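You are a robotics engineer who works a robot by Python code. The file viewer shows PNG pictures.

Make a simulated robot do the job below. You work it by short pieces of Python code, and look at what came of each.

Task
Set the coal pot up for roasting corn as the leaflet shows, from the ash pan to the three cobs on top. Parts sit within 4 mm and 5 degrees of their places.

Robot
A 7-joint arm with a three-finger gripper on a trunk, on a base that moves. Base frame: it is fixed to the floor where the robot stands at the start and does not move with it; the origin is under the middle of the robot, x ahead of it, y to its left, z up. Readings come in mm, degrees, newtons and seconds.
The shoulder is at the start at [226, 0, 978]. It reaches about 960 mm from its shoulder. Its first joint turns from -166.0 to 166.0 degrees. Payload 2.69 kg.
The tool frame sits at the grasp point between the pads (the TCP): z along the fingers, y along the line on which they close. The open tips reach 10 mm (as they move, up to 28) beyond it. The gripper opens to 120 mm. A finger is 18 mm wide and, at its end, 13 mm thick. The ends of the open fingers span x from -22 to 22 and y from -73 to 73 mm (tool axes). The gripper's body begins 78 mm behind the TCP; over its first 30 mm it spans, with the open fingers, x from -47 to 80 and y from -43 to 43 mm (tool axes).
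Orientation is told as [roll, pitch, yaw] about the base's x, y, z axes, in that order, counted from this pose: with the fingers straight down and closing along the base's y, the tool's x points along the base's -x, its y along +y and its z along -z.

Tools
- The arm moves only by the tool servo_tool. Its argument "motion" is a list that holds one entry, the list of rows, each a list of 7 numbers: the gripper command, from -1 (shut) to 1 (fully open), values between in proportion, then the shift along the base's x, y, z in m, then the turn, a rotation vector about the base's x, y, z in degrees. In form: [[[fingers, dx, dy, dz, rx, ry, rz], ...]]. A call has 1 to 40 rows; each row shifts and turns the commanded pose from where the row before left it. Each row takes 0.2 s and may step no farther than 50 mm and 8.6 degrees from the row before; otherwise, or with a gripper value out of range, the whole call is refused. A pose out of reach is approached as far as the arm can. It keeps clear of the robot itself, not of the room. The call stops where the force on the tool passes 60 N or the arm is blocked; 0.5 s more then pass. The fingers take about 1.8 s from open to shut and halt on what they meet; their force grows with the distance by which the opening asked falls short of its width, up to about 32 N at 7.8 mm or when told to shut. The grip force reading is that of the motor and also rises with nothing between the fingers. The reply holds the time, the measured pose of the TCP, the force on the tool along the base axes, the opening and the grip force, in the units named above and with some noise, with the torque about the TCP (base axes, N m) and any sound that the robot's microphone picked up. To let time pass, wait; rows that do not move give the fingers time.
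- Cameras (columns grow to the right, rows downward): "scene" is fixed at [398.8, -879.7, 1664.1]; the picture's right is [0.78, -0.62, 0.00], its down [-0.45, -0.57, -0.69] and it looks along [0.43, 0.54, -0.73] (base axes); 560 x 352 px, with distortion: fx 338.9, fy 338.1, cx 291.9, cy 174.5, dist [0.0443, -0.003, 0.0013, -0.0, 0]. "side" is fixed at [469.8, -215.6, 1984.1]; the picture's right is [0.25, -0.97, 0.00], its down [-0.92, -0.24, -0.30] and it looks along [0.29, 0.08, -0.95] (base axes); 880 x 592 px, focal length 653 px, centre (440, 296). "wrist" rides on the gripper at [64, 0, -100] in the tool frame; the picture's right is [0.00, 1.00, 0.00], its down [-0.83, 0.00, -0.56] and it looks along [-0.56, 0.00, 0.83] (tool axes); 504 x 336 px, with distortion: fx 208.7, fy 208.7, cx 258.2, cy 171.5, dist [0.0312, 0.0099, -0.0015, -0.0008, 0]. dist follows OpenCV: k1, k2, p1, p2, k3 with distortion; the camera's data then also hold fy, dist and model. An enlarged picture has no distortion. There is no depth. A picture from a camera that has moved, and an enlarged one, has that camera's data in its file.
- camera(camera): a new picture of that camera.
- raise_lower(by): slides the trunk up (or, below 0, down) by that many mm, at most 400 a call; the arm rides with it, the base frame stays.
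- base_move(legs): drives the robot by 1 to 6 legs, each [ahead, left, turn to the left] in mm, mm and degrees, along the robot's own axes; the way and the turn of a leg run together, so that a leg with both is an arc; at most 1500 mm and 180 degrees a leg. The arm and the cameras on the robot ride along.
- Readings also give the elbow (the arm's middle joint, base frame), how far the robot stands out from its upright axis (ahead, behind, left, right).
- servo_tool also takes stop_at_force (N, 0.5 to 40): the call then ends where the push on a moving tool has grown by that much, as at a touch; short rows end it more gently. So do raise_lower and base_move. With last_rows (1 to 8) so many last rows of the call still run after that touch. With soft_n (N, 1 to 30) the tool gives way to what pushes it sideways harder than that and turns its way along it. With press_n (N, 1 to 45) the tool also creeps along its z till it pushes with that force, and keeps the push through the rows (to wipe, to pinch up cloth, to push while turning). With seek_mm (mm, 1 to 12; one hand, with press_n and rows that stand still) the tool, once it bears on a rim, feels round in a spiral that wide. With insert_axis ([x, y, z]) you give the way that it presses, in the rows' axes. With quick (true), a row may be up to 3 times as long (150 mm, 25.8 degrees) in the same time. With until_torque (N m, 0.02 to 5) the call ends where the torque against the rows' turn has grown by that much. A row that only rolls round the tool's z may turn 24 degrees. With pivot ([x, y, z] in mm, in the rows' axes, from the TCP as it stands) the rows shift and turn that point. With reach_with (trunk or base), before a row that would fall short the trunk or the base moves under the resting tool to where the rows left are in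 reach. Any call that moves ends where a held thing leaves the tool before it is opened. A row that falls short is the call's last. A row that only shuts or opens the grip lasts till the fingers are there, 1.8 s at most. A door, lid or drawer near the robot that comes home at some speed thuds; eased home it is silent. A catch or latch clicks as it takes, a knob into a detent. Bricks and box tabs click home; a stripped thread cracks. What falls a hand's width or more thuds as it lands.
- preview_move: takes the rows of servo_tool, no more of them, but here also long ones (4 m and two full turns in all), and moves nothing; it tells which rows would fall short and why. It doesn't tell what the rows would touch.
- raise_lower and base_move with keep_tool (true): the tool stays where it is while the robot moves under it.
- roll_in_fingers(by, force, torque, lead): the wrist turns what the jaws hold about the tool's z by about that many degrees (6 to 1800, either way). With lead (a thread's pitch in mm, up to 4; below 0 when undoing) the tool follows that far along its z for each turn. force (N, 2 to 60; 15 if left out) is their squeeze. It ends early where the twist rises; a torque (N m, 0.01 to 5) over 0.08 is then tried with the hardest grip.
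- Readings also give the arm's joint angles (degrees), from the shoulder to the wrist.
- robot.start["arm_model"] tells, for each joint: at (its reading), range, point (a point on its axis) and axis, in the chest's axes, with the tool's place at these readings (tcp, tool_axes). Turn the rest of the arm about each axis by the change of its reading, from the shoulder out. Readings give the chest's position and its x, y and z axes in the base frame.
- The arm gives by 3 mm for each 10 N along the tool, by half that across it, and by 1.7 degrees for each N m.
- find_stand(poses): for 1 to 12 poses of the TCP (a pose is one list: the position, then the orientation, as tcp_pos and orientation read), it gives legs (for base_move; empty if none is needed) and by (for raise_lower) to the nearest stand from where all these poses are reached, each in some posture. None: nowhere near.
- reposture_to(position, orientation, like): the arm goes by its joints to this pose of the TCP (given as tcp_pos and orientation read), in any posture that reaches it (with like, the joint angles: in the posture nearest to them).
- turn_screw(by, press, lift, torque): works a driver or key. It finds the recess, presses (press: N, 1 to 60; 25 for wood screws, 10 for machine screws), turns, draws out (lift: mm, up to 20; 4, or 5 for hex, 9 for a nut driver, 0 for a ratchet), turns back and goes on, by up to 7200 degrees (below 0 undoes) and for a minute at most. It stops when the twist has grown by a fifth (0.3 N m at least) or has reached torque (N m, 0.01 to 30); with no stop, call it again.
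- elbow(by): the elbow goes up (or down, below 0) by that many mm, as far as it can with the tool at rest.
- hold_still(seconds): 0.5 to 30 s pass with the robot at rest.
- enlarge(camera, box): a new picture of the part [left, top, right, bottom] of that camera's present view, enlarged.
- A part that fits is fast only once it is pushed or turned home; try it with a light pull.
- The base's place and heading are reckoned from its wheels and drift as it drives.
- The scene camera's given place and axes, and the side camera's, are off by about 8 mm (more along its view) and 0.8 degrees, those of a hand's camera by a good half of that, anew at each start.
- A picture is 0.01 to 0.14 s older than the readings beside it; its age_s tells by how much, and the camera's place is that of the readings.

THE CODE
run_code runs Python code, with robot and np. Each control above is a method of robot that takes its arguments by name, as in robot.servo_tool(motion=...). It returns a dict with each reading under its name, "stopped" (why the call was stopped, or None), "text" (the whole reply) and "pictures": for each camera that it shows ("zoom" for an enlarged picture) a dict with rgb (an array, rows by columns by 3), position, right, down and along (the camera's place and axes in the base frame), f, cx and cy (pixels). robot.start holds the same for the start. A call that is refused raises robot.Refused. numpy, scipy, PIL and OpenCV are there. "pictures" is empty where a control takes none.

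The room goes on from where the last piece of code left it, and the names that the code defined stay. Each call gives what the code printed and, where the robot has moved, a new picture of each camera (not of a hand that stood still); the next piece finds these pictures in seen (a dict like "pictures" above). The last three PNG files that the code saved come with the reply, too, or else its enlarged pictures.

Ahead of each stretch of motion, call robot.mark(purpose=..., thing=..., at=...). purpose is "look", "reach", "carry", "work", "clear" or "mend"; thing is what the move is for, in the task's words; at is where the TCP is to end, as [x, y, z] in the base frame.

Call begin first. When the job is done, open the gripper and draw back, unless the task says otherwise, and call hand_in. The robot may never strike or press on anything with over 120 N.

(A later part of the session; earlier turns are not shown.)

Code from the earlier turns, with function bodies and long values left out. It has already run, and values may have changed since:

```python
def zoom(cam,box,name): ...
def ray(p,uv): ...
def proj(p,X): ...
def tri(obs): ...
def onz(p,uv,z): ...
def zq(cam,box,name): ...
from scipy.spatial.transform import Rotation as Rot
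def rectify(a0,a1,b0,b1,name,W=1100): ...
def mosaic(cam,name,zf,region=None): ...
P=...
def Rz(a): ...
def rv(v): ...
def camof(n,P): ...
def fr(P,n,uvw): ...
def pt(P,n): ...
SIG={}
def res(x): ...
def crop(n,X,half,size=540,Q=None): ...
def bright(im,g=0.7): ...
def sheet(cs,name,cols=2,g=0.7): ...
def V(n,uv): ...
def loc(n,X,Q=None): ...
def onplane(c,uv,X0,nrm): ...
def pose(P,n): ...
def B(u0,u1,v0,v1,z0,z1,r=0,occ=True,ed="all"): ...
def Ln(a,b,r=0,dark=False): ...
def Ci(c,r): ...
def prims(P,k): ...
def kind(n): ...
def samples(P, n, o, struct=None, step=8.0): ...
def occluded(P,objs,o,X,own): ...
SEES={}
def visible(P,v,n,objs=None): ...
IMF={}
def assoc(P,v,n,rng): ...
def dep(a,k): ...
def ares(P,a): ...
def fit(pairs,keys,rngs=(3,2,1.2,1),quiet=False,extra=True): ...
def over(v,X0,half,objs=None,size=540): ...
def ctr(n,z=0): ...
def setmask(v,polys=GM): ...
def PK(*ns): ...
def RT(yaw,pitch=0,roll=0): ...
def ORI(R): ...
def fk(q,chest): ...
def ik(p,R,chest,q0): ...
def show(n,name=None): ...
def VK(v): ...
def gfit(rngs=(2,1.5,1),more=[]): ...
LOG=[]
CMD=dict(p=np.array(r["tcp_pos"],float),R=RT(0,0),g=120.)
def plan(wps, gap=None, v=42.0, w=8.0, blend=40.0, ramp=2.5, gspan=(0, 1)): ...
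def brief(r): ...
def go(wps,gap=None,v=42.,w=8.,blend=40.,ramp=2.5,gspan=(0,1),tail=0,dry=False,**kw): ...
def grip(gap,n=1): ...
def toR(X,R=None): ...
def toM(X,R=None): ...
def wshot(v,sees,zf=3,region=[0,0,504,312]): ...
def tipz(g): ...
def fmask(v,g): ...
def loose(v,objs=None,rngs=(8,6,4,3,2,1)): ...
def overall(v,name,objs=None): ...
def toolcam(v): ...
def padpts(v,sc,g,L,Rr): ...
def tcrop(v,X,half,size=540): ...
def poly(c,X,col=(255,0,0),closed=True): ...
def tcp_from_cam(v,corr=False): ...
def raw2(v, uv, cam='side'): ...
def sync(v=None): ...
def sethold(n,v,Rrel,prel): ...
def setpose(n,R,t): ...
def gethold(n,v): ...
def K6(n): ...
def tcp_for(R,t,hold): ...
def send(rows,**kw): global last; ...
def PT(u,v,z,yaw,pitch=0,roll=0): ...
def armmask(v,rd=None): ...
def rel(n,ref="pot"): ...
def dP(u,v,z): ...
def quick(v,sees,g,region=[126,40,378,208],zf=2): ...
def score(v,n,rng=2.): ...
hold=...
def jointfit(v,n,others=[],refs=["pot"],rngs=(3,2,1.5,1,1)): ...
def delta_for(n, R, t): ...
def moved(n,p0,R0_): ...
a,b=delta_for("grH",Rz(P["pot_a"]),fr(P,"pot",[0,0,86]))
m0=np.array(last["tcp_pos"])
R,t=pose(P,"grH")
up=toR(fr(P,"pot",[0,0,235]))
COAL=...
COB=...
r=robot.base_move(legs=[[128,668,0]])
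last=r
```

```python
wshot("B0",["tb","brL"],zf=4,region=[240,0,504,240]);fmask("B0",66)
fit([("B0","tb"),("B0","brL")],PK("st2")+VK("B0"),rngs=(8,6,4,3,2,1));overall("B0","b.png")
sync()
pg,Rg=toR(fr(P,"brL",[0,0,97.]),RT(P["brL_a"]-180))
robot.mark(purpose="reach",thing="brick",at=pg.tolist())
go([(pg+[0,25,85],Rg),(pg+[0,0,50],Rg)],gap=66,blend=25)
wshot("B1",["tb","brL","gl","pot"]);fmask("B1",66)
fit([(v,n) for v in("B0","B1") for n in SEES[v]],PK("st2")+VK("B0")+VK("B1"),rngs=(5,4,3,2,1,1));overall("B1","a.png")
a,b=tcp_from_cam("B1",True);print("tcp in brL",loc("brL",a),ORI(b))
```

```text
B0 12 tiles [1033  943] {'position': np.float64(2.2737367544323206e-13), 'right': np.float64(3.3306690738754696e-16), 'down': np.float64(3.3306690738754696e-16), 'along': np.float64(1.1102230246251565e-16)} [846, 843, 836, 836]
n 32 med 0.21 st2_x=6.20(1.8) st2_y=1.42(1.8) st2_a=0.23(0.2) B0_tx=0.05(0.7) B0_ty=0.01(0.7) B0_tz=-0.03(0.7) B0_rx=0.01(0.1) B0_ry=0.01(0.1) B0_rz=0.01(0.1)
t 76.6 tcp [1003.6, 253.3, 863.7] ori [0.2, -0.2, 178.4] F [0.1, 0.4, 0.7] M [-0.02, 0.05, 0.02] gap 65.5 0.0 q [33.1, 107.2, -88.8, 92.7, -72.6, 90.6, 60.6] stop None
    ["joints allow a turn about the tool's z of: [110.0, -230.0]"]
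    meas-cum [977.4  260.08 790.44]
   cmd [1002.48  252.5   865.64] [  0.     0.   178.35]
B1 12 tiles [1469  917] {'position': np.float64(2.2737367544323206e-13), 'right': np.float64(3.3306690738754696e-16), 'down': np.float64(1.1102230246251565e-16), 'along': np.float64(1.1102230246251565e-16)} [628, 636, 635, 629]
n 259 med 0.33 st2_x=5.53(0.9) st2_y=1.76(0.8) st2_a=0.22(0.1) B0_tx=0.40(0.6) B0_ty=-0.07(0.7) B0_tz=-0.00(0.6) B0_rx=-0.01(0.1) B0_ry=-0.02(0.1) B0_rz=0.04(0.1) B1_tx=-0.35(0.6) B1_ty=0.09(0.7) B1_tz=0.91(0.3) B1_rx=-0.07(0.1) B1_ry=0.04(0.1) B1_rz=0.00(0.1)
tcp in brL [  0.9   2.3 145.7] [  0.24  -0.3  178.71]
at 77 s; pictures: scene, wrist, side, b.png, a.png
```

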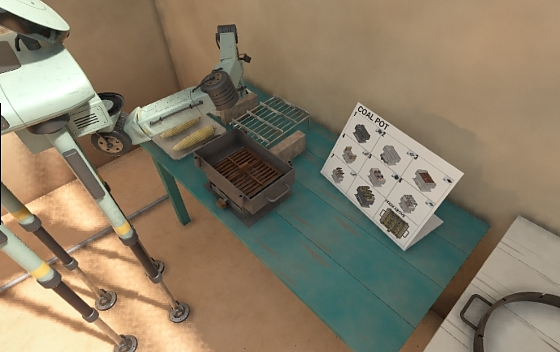

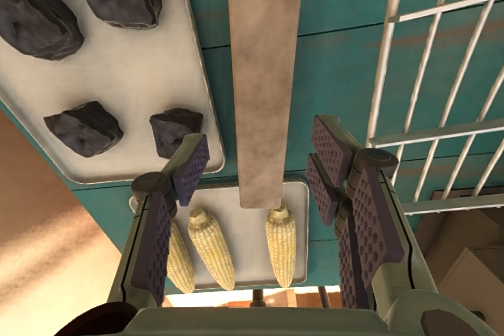

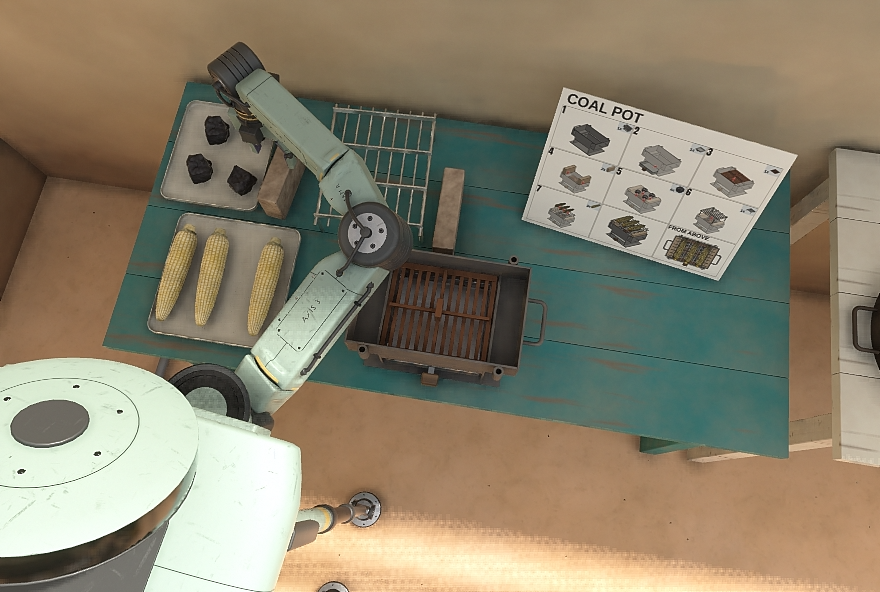

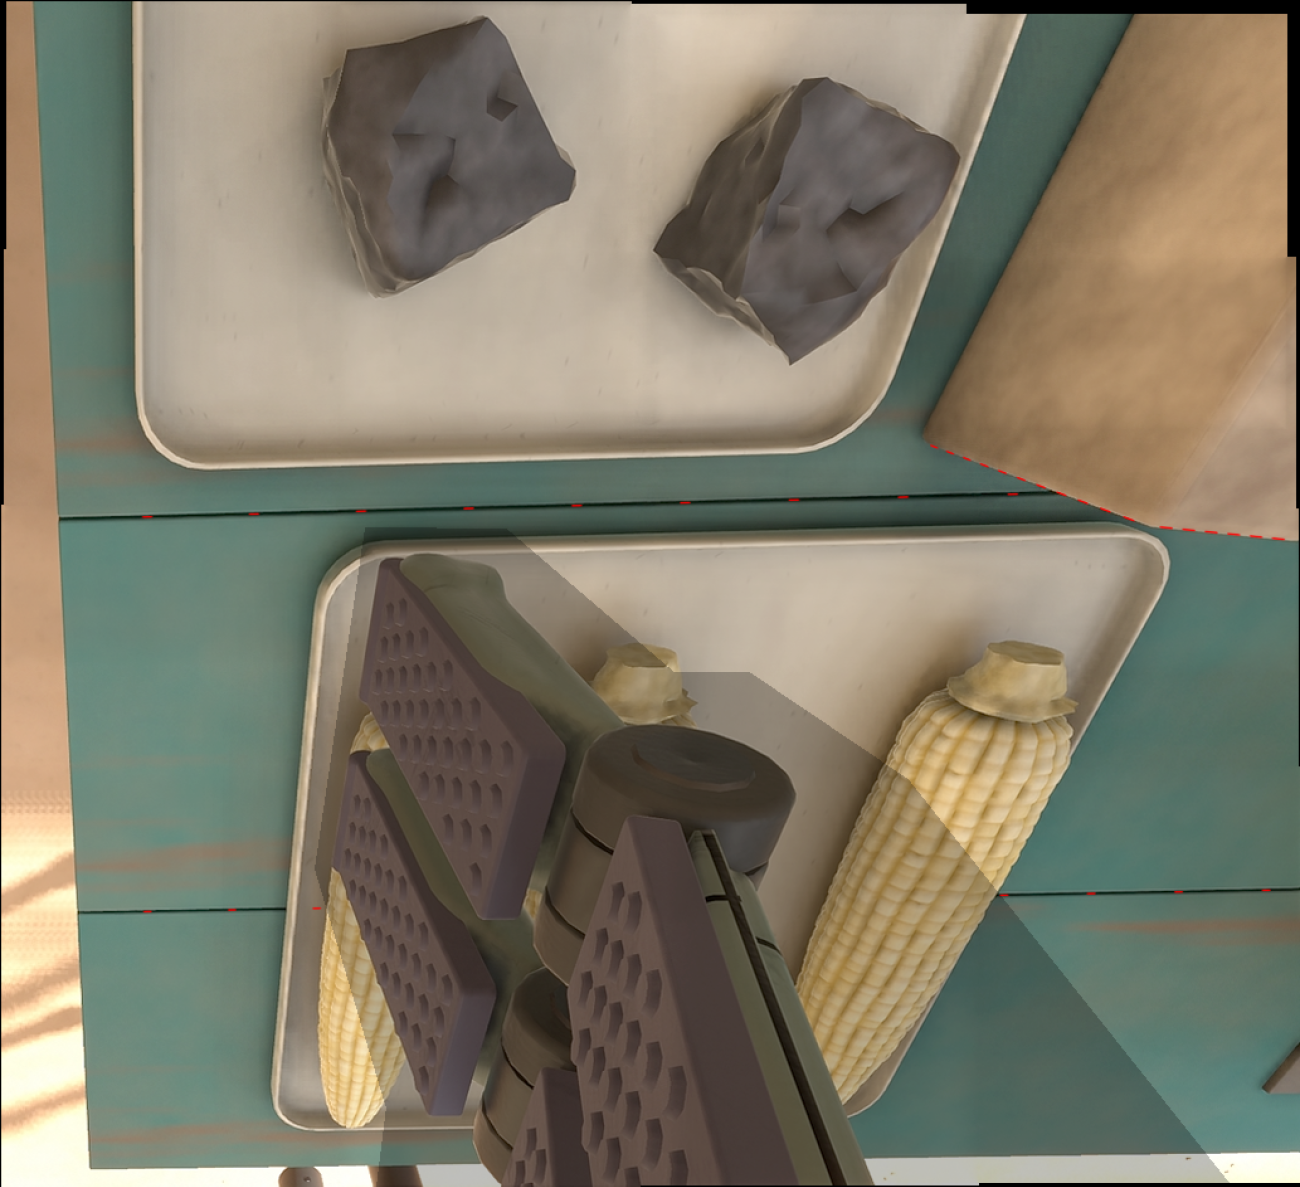

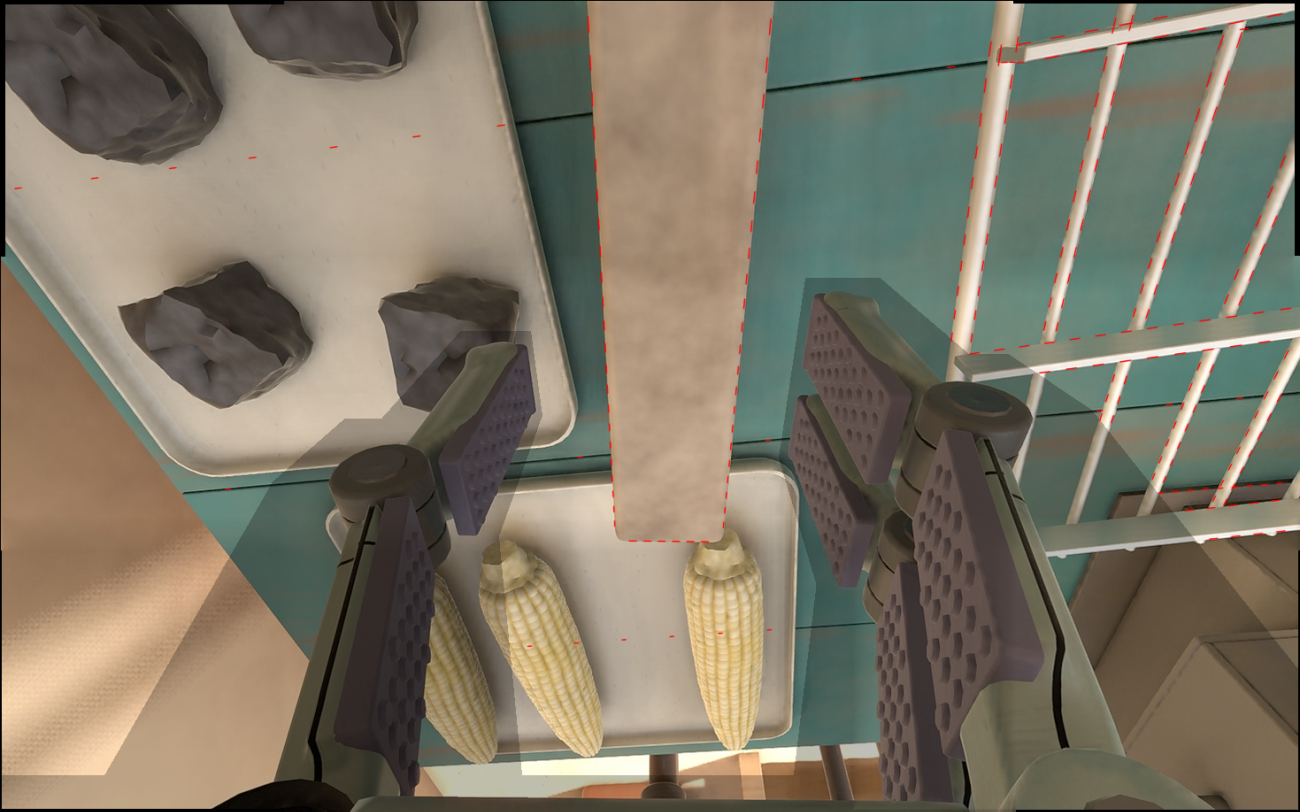

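```python
def mix(v,w=0.7):
    a,b=tcp_from_cam(v,True);a,b=toR(a,b);CMD["p"]=CMD["p"]+w*(a-CMD["p"]);CMD["R"]=rv(w*Rot.from_matrix(b@CMD["R"].T).as_rotvec(degrees=True))@CMD["R"]
SLOT=(P["rib_v2"]+P["rim_v"]-P["wall"])/2;print(SLOT)
def take_brick(n,v0,side,mid):
    global hold
    mix(v0);pg,Rg=toR(fr(P,n,[0,0,97.]),RT(P[n+"_a"]-180))
    go([(pg,Rg)],gap=58,v=20)
    v=v0+"q";quick(v,SEES[v0],58,[0,0,504,312],1.5);loose(v,rngs=(3,2,1,1));sc=score(v,n);a,b=tcp_from_cam(v,True);d=loc(n,a);print(sc,"tcp in brick",d,ORI(b))
    if not(sc>.6 and np.abs(d[:2]).max()<3): return False
    grip(0)
    if not 36<last["finger_gap"]<45: return False
    Rt=RT(180);hold=(Rt.T,Rt.T@-np.array([d[0],0,d[2]]))
    tg=tcp_for(Rz(P["pot_a"]),fr(P,"pot",[0,side*SLOT,166]),hold)
    robot.mark(purpose="carry",thing="brick",at=(tg[0]-[0,0,77]).tolist())
    go(mid(tg)+[tg],v=34,blend=25,tail=1);return True
def look_held(v,n,sees,g,box=[330,230,550,378],zf=3):
    wshot(v,sees+[n],zf=zf);fmask(v,g);sethold(n,v,*hold)
    mosaic("side","S"+v,4,box);SEES["S"+v]=sees+[n];armmask("S"+v);IMF.pop("S"+v,None)
    mosaic("scene","C"+v,3.5,[165,115,325,215]);SEES["C"+v]=sees+[n];armmask("C"+v);IMF.pop("C"+v,None)
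if take_brick("brL","B1",1,lambda tg:[(CMD["p"]+[0,0,125],None),([890,180,1000],RT(-178)),(tg[0]+[5,10,20],tg[1])]):
    look_held("B2","brH1",["pot","grH"],42);jointfit("B2","brH1",["SB2","CB2"],["pot","grH"])
    overall("B2","a.png");overall("SB2","b.png");overall("CB2","c.png")
```

```text
127.74153653348168
t 77.9 tcp [1002.7, 252.1, 814.3] ori [-0.2, -0.2, 178.4] F [0.4, -0.4, 0.8] M [0.01, 0.04, -0.01] gap 57.8 0.1 q [33.6, 103.9, -92.5, 95.2, -76.2, 86.4, 61.7] stop None
    ["joints allow a turn about the tool's z of: [110.0, -230.0]"]
    meas-cum [976.96 260.59 790.13]
   cmd [1003.11  252.18  815.64] [  0.     0.   178.36]
B1q 4 tiles [734 456] {'position': np.float64(0.0), 'right': np.float64(0.0), 'down': np.float64(0.0), 'along': np.float64(0.0)} [317, 317, 314, 314]
n 124 med 0.25 B1q_tx=-0.35(0.7) B1q_ty=2.01(0.5) B1q_tz=1.50(0.5) B1q_rx=-0.16(0.2) B1q_ry=-0.07(0.2) B1q_rz=0.07(0.2)
1.0 tcp in brick [ 0.5  0.3 95.8] [  0.15  -0.15 178.67]
t 79.1 tcp [1002.6, 251.8, 814.4] ori [-0.2, 0.1, 178.4] F [0.1, 0.5, -0.5] M [0.07, -0.15, -0.01] gap 42.0 31.7 q [33.8, 103.9, -92.4, 95.5, -76.3, 86.2, 61.8] stop None
    ['mean force: [-0.06, -0.28, -0.22]', "joints allow a turn about the tool's z of: [110.0, -230.0]"]
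    meas-cum [976.86 260.29 790.23]
t 83.2 tcp [765.7, -11.6, 980.5] ori [-0.3, 0.1, -175.0] F [-0.4, -1.0, -11.2] M [0.01, -0.01, 0.04] gap 42.0 31.1 q [94.9, 108.1, -56.8, 125.8, -54.9, 103.7, 35.1] stop None
    ["joints allow a turn about the tool's z of: [10.0, -210.0]"]
    meas-cum [977.54 259.31 791.53]
   cmd [765.53 -10.24 980.44] [   0.      0.   -174.72]
B2 12 tiles [1469  917] {'position': np.float64(1.1368683772161603e-13), 'right': np.float64(1.1102230246251565e-16), 'down': np.float64(3.3306690738754696e-16), 'along': np.float64(3.3306690738754696e-16)} [628, 636, 635, 629]
SB2 1 tiles [879 591] {'position': np.float64(0.0), 'right': np.float64(0.0), 'down': np.float64(0.0), 'along': np.float64(0.0)} [2614]
CB2 1 tiles [565 353] {'position': np.float64(0.0), 'right': np.float64(0.0), 'down': np.float64(0.0), 'along': np.float64(0.0)} [1174]
n 278 med 0.25 B2_tx=0.70(0.8) B2_ty=0.47(0.5) B2_tz=0.44(0.9) B2_rx=0.07(0.2) B2_ry=0.10(0.1) B2_rz=-0.04(0.1) brH1_x=771.16(0.7) brH1_y=-9.56(1.1) brH1_a=5.17(0.2) brH1_dz=166.08(1.0) brH1_p=0.05(0.8) brH1_q=-0.11(0.6)
brH1 in pot [  1.  126.7 166.1] yaw -0.33 up-vector deg [-0.11 -0.05]
at 83 s; pictures: scene, wrist, side, a.png, b.png, c.png
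```

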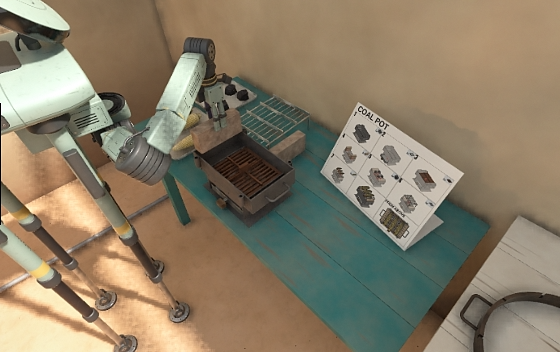

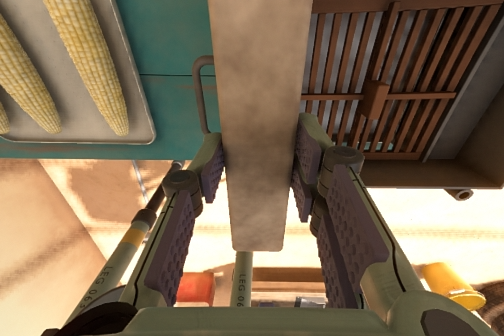

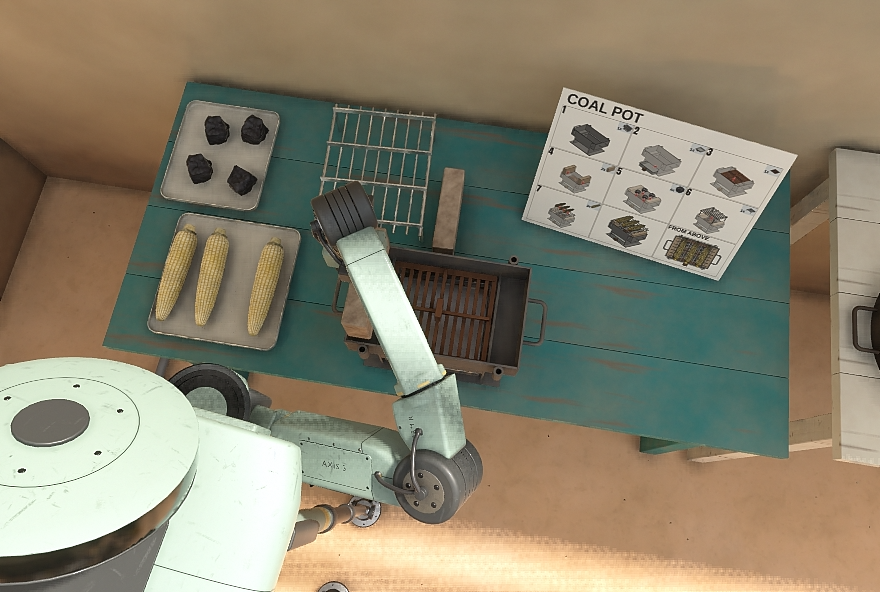

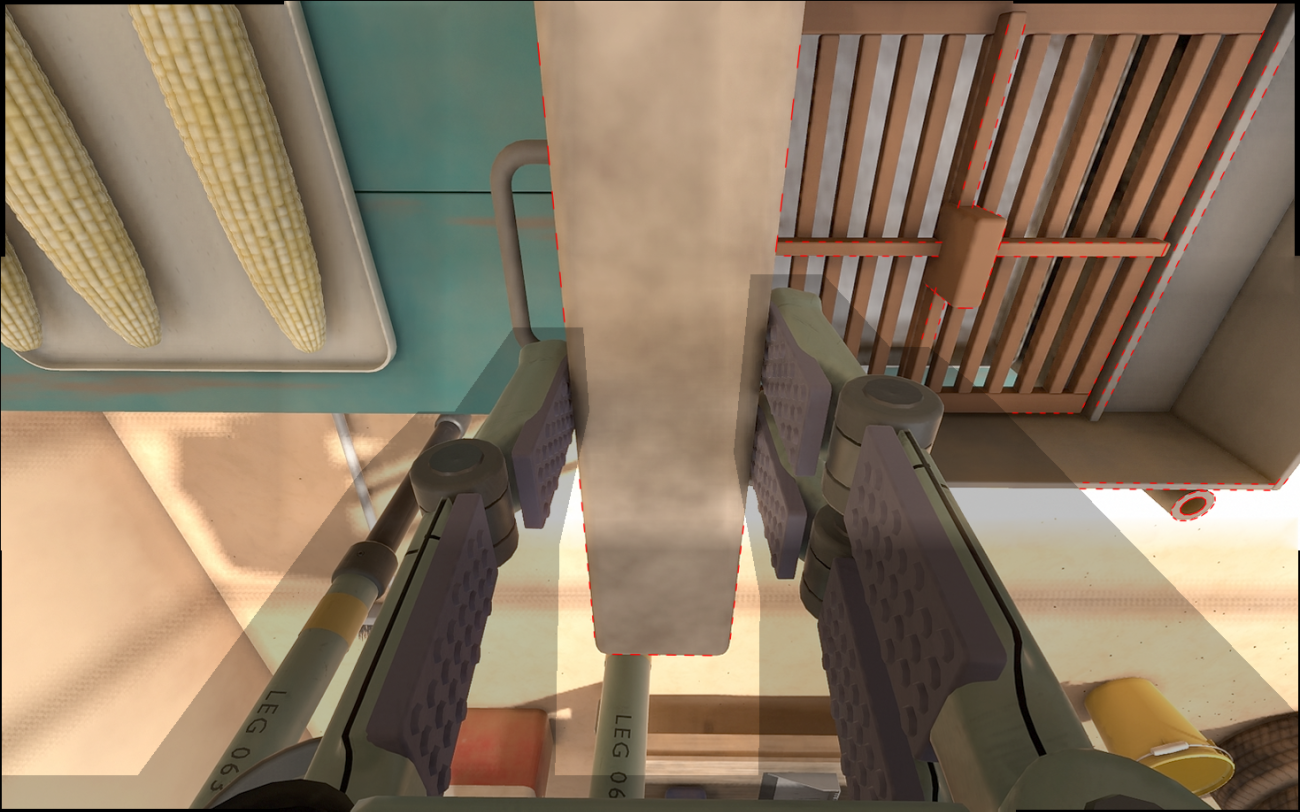

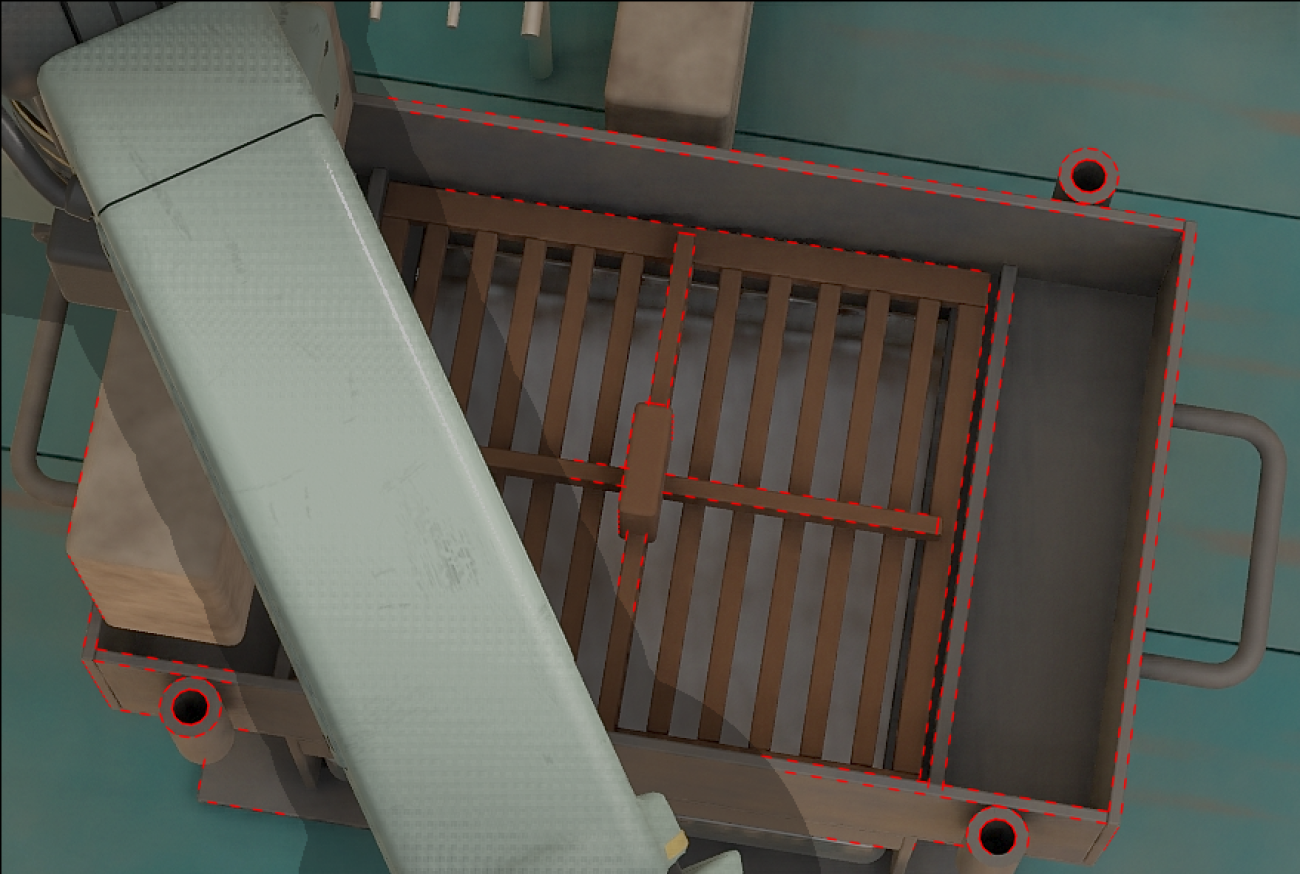

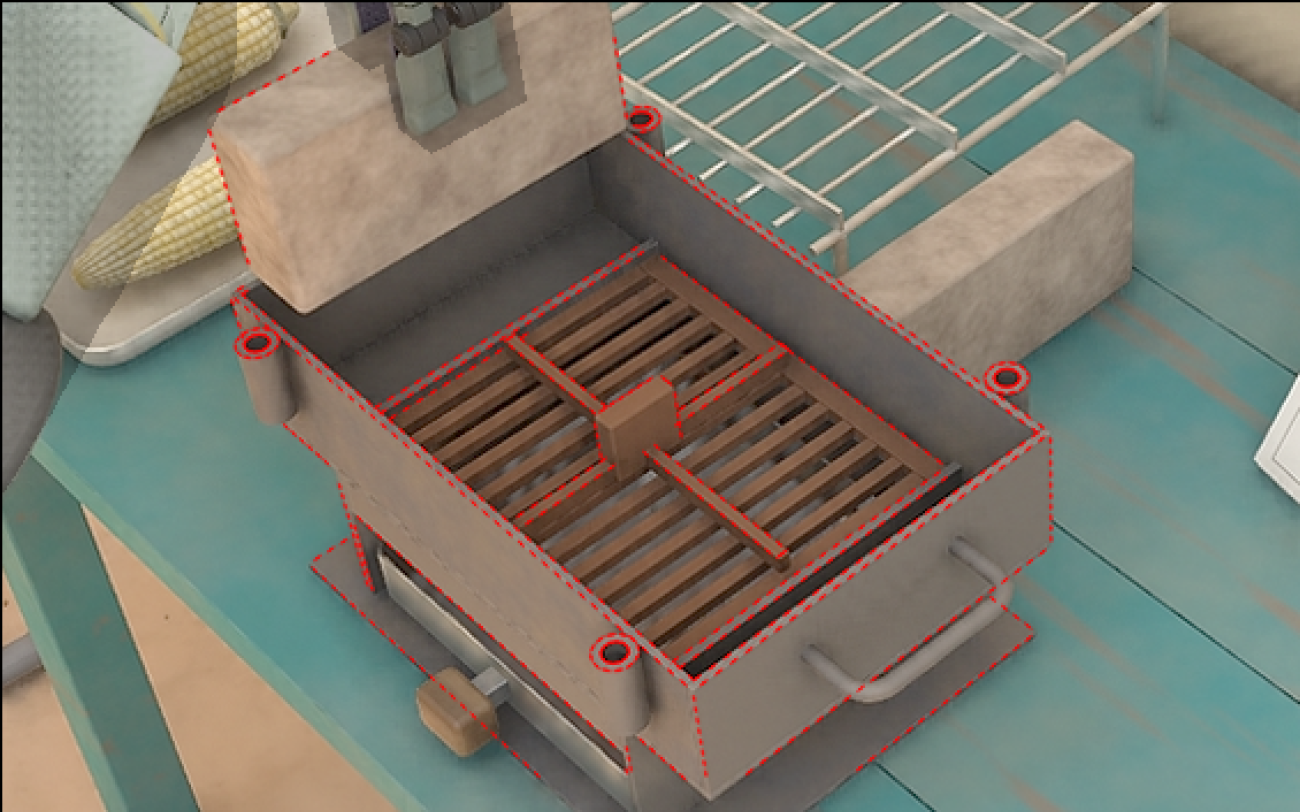

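```python
def lower(n,u,v,z,yaw=0,f=8,level=False):
    R,t=pose(P,n);Rn=Rz(P["pot_a"]+yaw) if level else Rz(P["pot_a"]+yaw-P[n+"_a"])@R
    a,b=delta_for(n,Rn,fr(P,"pot",[u,v,z]));h=CMD["p"][2]-a[2];d=a-CMD["p"];w=Rot.from_matrix(b@CMD["R"].T).as_rotvec(degrees=True)
    k=int(np.ceil((h-12)/5));st=[2,3]+[(h-12)/k]*k+[3,2,1,1];g=CMD["g"]/60-1
    rows=[[g,(d[0]/2000 if i<2 else 0),(d[1]/2000 if i<2 else 0),-s/1000]+((w/2).tolist() if i<2 else [0,0,0]) for i,s in enumerate(st)]
    off=CMD["p"]-np.array(last["tcp_pos"]);r=send(rows+[[g,0,0,0,0,0,0]]*2,stop_at_force=f);CMD.update(p=a,R=b)
    if r["stopped"]: CMD["p"]=np.array([a[0],a[1],r["tcp_pos"][2]+off[2]-0.5])
hold=gethold("brH1","B2")
lower("brH1",0,SLOT-.2,86)
look_held("B3","brH1",["pot","grH"],42,zf=2);jointfit("B3","brH1",["SB3","CB3"],["pot","grH"]);overall("CB3","c.png")
```

```text
t 87.8 tcp [763.3, -10.0, 903.8] ori [-0.3, 0.0, -174.5] F [-0.3, -0.4, -12.0] M [-0.03, -0.03, 0.0] gap 42.0 31.2 q [95.8, 102.8, -65.5, 133.7, -63.5, 97.8, 36.4] stop stopped in row 20: the force on the tool changed by as much as was asked; the commanded pose now lies on the row's line, as far along as the tool got
    ["joints allow a turn about the tool's z of: [40.0, -210.0]", "stopped in row 20: the force on the tool changed by as much as was asked; the commanded pose now lies on the row's line, as far along as the tool got"]
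    meas-cum [976.2  260.19 794.91]
B3 6 tiles [981 611] {'position': np.float64(0.0), 'right': np.float64(1.3877787807814457e-17), 'down': np.float64(1.3877787807814457e-17), 'along': np.float64(1.1102230246251565e-16)} [422, 423, 422, 416]
SB3 1 tiles [879 591] {'position': np.float64(0.0), 'right': np.float64(0.0), 'down': np.float64(0.0), 'along': np.float64(0.0)} [2614]
CB3 1 tiles [565 353] {'position': np.float64(0.0), 'right': np.float64(0.0), 'down': np.float64(0.0), 'along': np.float64(0.0)} [1174]
n 181 med 0.24 B3_tx=0.94(0.8) B3_ty=1.18(0.5) B3_tz=0.97(0.6) B3_rx=-0.04(0.2) B3_ry=0.01(0.2) B3_rz=-0.02(0.1) brH1_x=769.30(0.6) brH1_y=-7.55(2.5) brH1_a=5.62(0.2) brH1_dz=88.96(0.7) brH1_p=0.37(1.8) brH1_q=-0.13(0.6)
brH1 in pot [ -0.7 128.9  89. ] yaw 0.11 up-vector deg [-0.13 -0.37]
at 88 s; pictures: scene, wrist, side, c.png
```

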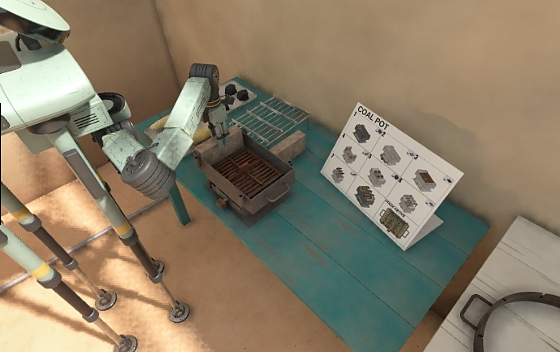

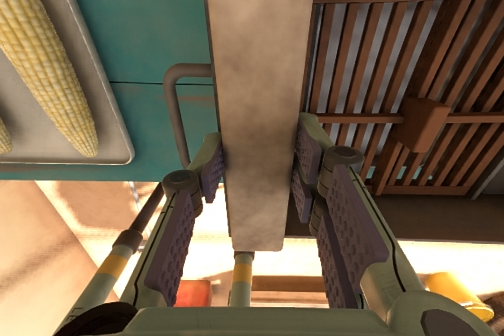

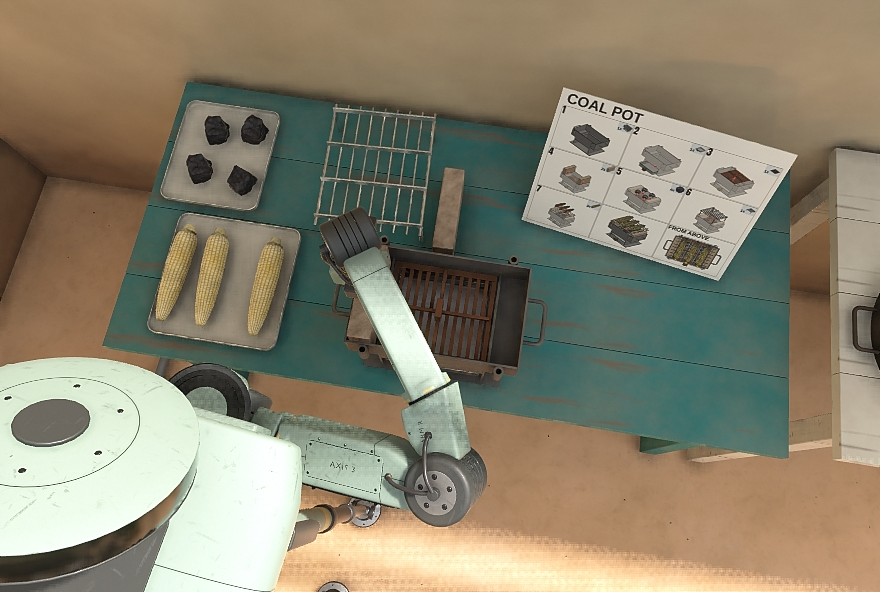

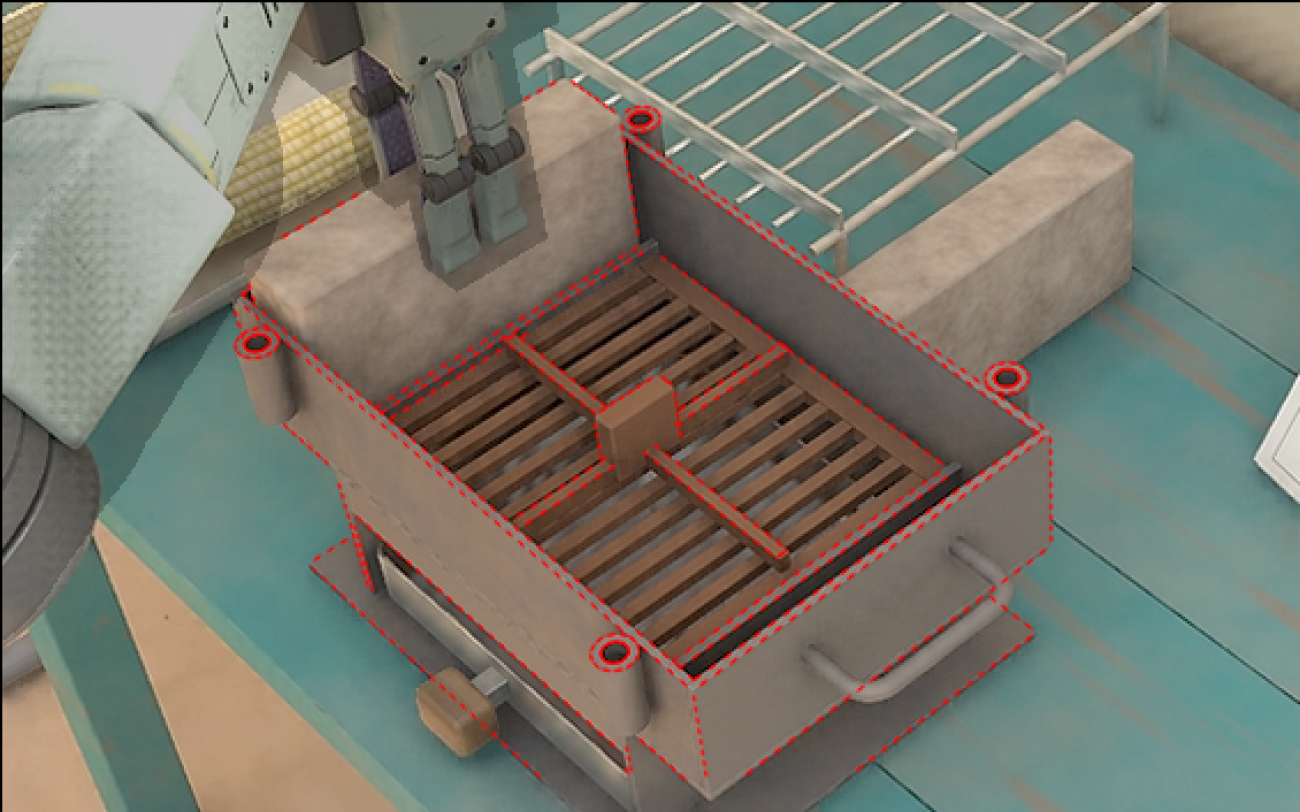

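```python
robot.mark(purpose="clear",thing="brick",at=(CMD["p"]+[0,0,40]).tolist())
grip(58)
pg,Rg=toR(fr(P,"brR",[0,0,97.]),RT(P["brR_a"]-180))
robot.mark(purpose="reach",thing="brick",at=pg.tolist())
go([(CMD["p"]+[0,0,48],None),(pg+[-70,25,125],Rg),(pg+[0,0,50],Rg)],gap=66,blend=20,v=36)
for k in("brH1_p","brH1_q"): P[k]=0.
wshot("B4",["tb","brR","gl","pot"]);fmask("B4",66);loose("B4",rngs=(4,3,2,1,1));overall("B4","a.png")
a,b=tcp_from_cam("B4",True);print("tcp in brR",loc("brR",a),ORI(b),score("B4","brR"))
tg=PT(0,-SLOT,262,-180)
go([(pg,Rg),(pg+[0,0,180],None),(tg[0]+[10,8,18],tg[1]),tg,(tg[0]-[0,0,78],None)],dry=True);
```

```text
t 88.6 tcp [762.9, -9.5, 903.9] ori [-0.2, 0.0, -174.5] F [-0.4, 1.0, -0.4] M [0.01, -0.01, -0.02] gap 57.5 0.1 q [95.7, 102.8, -65.6, 133.7, -63.5, 97.8, 36.4] stop None
    ['mean force: [0.24, 0.53, -2.34]', "joints allow a turn about the tool's z of: [40.0, -210.0]"]
    meas-cum [975.8  260.69 795.01]
t 91.5 tcp [993.9, -102.3, 866.1] ori [-0.1, 0.0, -173.6] F [1.3, -0.4, -0.6] M [-0.06, -0.02, -0.02] gap 66.9 0.1 q [68.1, 101.4, -84.0, 87.4, -78.7, 96.5, 13.5] stop None
    ["joints allow a turn about the tool's z of: [160.0, -180.0]"]
    meas-cum [977.76 258.5  794.81]
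   cmd [ 993.52 -100.13  865.64] [   0.      0.   -173.77]
B4 12 tiles [1469  917] {'position': np.float64(2.2737367544323206e-13), 'right': np.float64(2.220446049250313e-16), 'down': np.float64(1.1102230246251565e-16), 'along': np.float64(1.3877787807814457e-17)} [628, 636, 635, 629]
n 323 med 0.3 B4_tx=0.36(0.4) B4_ty=0.81(0.3) B4_tz=-0.06(0.4) B4_rx=0.15(0.1) B4_ry=0.14(0.1) B4_rz=-0.02(0.1)
tcp in brR [ -0.2  -0.8 147.2] [  -0.15   -0.21 -173.47] 1.0
17 rows; every row is in reach
at 92 s; pictures: scene, wrist, side, a.png
```

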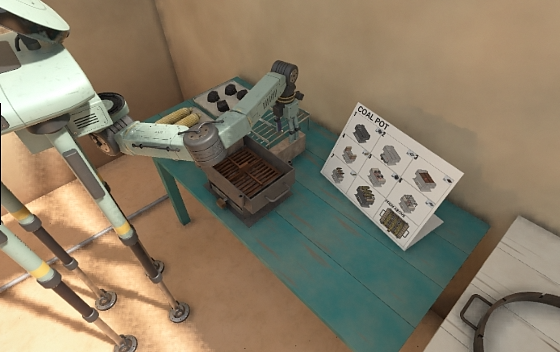

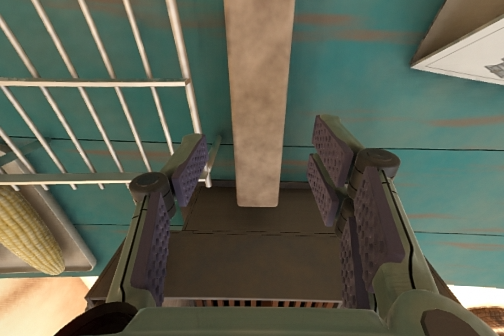

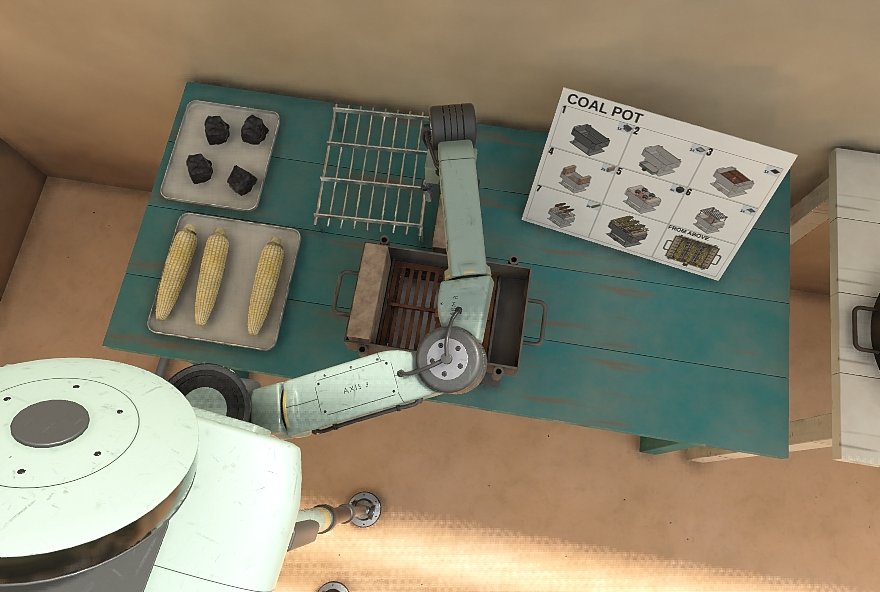

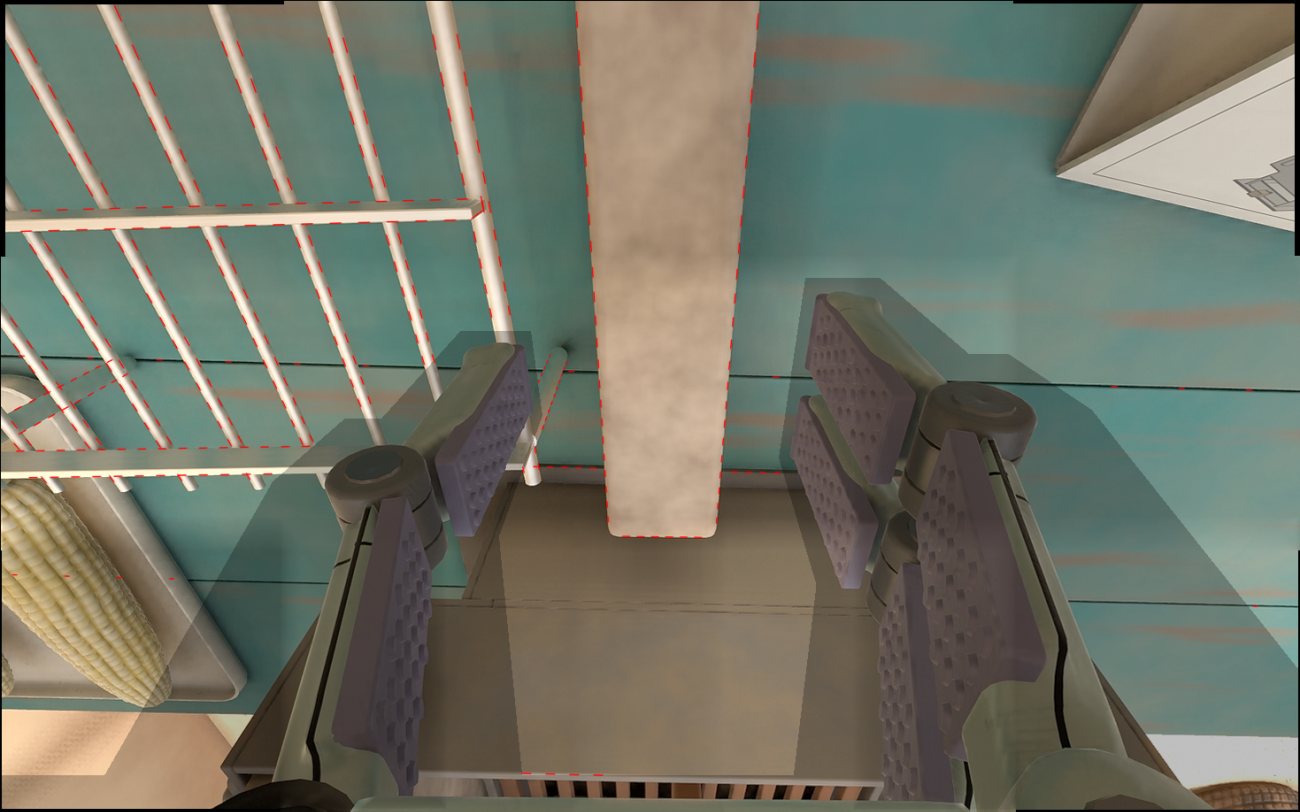

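```python
def take_brick(n,v0,side,mid):
    global hold
    mix(v0);pg,Rg=toR(fr(P,n,[0,0,97.]),RT(P[n+"_a"]-180))
    go([(pg,Rg)],gap=54,v=16,gspan=(0,.3))
    v=v0+"q";quick(v,SEES[v0],54,[0,0,504,312],1.5);loose(v,rngs=(3,2,1,1));sc=score(v,n);a,b=tcp_from_cam(v,True);d=loc(n,a);print(sc,"tcp in brick",d,ORI(b))
    if not(sc>.6 and np.abs(d[:2]).max()<3): return False
    grip(0)
    if not 36<last["finger_gap"]<45: return False
    Rt=RT(180);hold=(Rt.T,Rt.T@-np.array([d[0],0,d[2]]))
    tg=tcp_for(Rz(P["pot_a"]),fr(P,"pot",[0,side*SLOT,166]),hold)
    robot.mark(purpose="carry",thing="brick",at=(tg[0]-[0,0,77]).tolist())
    go(mid(tg)+[tg],v=34,blend=25,tail=1);return True
if take_brick("brR","B4",-1,lambda tg:[(CMD["p"]+[0,-2,90],None),(CMD["p"]+[0,-30,186],None),(tg[0]+[12,6,18],tg[1])]):
    look_held("B5","brH2",["pot","grH","brH1"],42);jointfit("B5","brH2",["SB5","CB5"],["pot","grH"])
    overall("B5","a.png");overall("SB5","b.png");overall("CB5","c.png")
```

```text
t 93.2 tcp [993.7, -101.4, 815.4] ori [-0.1, -0.1, -174.2] F [1.8, -0.5, -0.2] M [0.01, 0.0, 0.0] gap 53.9 0.0 q [68.5, 97.8, -87.6, 89.6, -82.1, 92.5, 14.8] stop None
    ["joints allow a turn about the tool's z of: [160.0, -180.0]"]
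    meas-cum [977.48 258.84 794.27]
   cmd [ 993.52 -100.13  815.64] [   0.      0.   -173.77]
B4q 4 tiles [734 456] {'position': np.float64(0.0), 'right': np.float64(0.0), 'down': np.float64(0.0), 'along': np.float64(0.0)} [317, 317, 314, 314]
n 120 med 0.64 B4q_tx=-0.14(0.6) B4q_ty=2.29(0.7) B4q_tz=-1.30(0.6) B4q_rx=-0.75(0.3) B4q_ry=0.52(0.2) B4q_rz=-0.17(0.2)
0.7083333333333334 tcp in brick [-0.9 -0.2 94.3] [   0.59   -0.67 -174.2 ]
t 94.2 tcp [993.6, -101.4, 815.2] ori [-0.1, -0.1, -174.0] F [-0.3, 0.6, -0.6] M [0.01, 0.04, 0.03] gap 42.1 31.8 q [68.5, 97.8, -87.6, 89.6, -82.1, 92.5, 14.7] stop None
    ['mean force: [-0.01, -0.04, 0.18]', "joints allow a turn about the tool's z of: [160.0, -180.0]"]
    meas-cum [977.38 258.84 794.07]
t 98.5 tcp [787.2, -264.9, 979.4] ori [-0.1, 0.2, -174.8] F [0.4, -0.1, -11.6] M [0.01, 0.0, -0.01] gap 42.1 31.5 q [101.5, 107.4, -71.1, 93.6, -70.5, 106.5, -8.0] stop None
    ["joints allow a turn about the tool's z of: [40.0, -160.0]"]
    meas-cum [976.85 259.98 794.97]
   cmd [ 787.64 -264.77  978.94] [   0.      0.   -174.72]
B5 12 tiles [1469  917] {'position': np.float64(2.2737367544323206e-13), 'right': np.float64(3.3306690738754696e-16), 'down': np.float64(1.1102230246251565e-16), 'along': np.float64(1.1102230246251565e-16)} [628, 636, 635, 629]
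SB5 1 tiles [879 591] {'position': np.float64(0.0), 'right': np.float64(0.0), 'down': np.float64(0.0), 'along': np.float64(0.0)} [2614]
CB5 1 tiles [565 353] {'position': np.float64(0.0), 'right': np.float64(0.0), 'down': np.float64(0.0), 'along': np.float64(0.0)} [1174]
n 285 med 0.25 B5_tx=0.10(0.7) B5_ty=0.89(0.6) B5_tz=0.63(0.8) B5_rx=0.04(0.1) B5_ry=0.01(0.1) B5_rz=0.02(0.1) brH2_x=793.97(0.5) brH2_y=-260.93(1.6) brH2_a=5.56(0.2) brH2_dz=163.48(0.8) brH2_p=0.46(1.2) brH2_q=-0.50(0.6)
brH2 in pot [  -0.4 -125.7  163.5] yaw 0.06 up-vector deg [-0.5  -0.46]
at 99 s; pictures: scene, wrist, side, a.png, b.png, c.png
```

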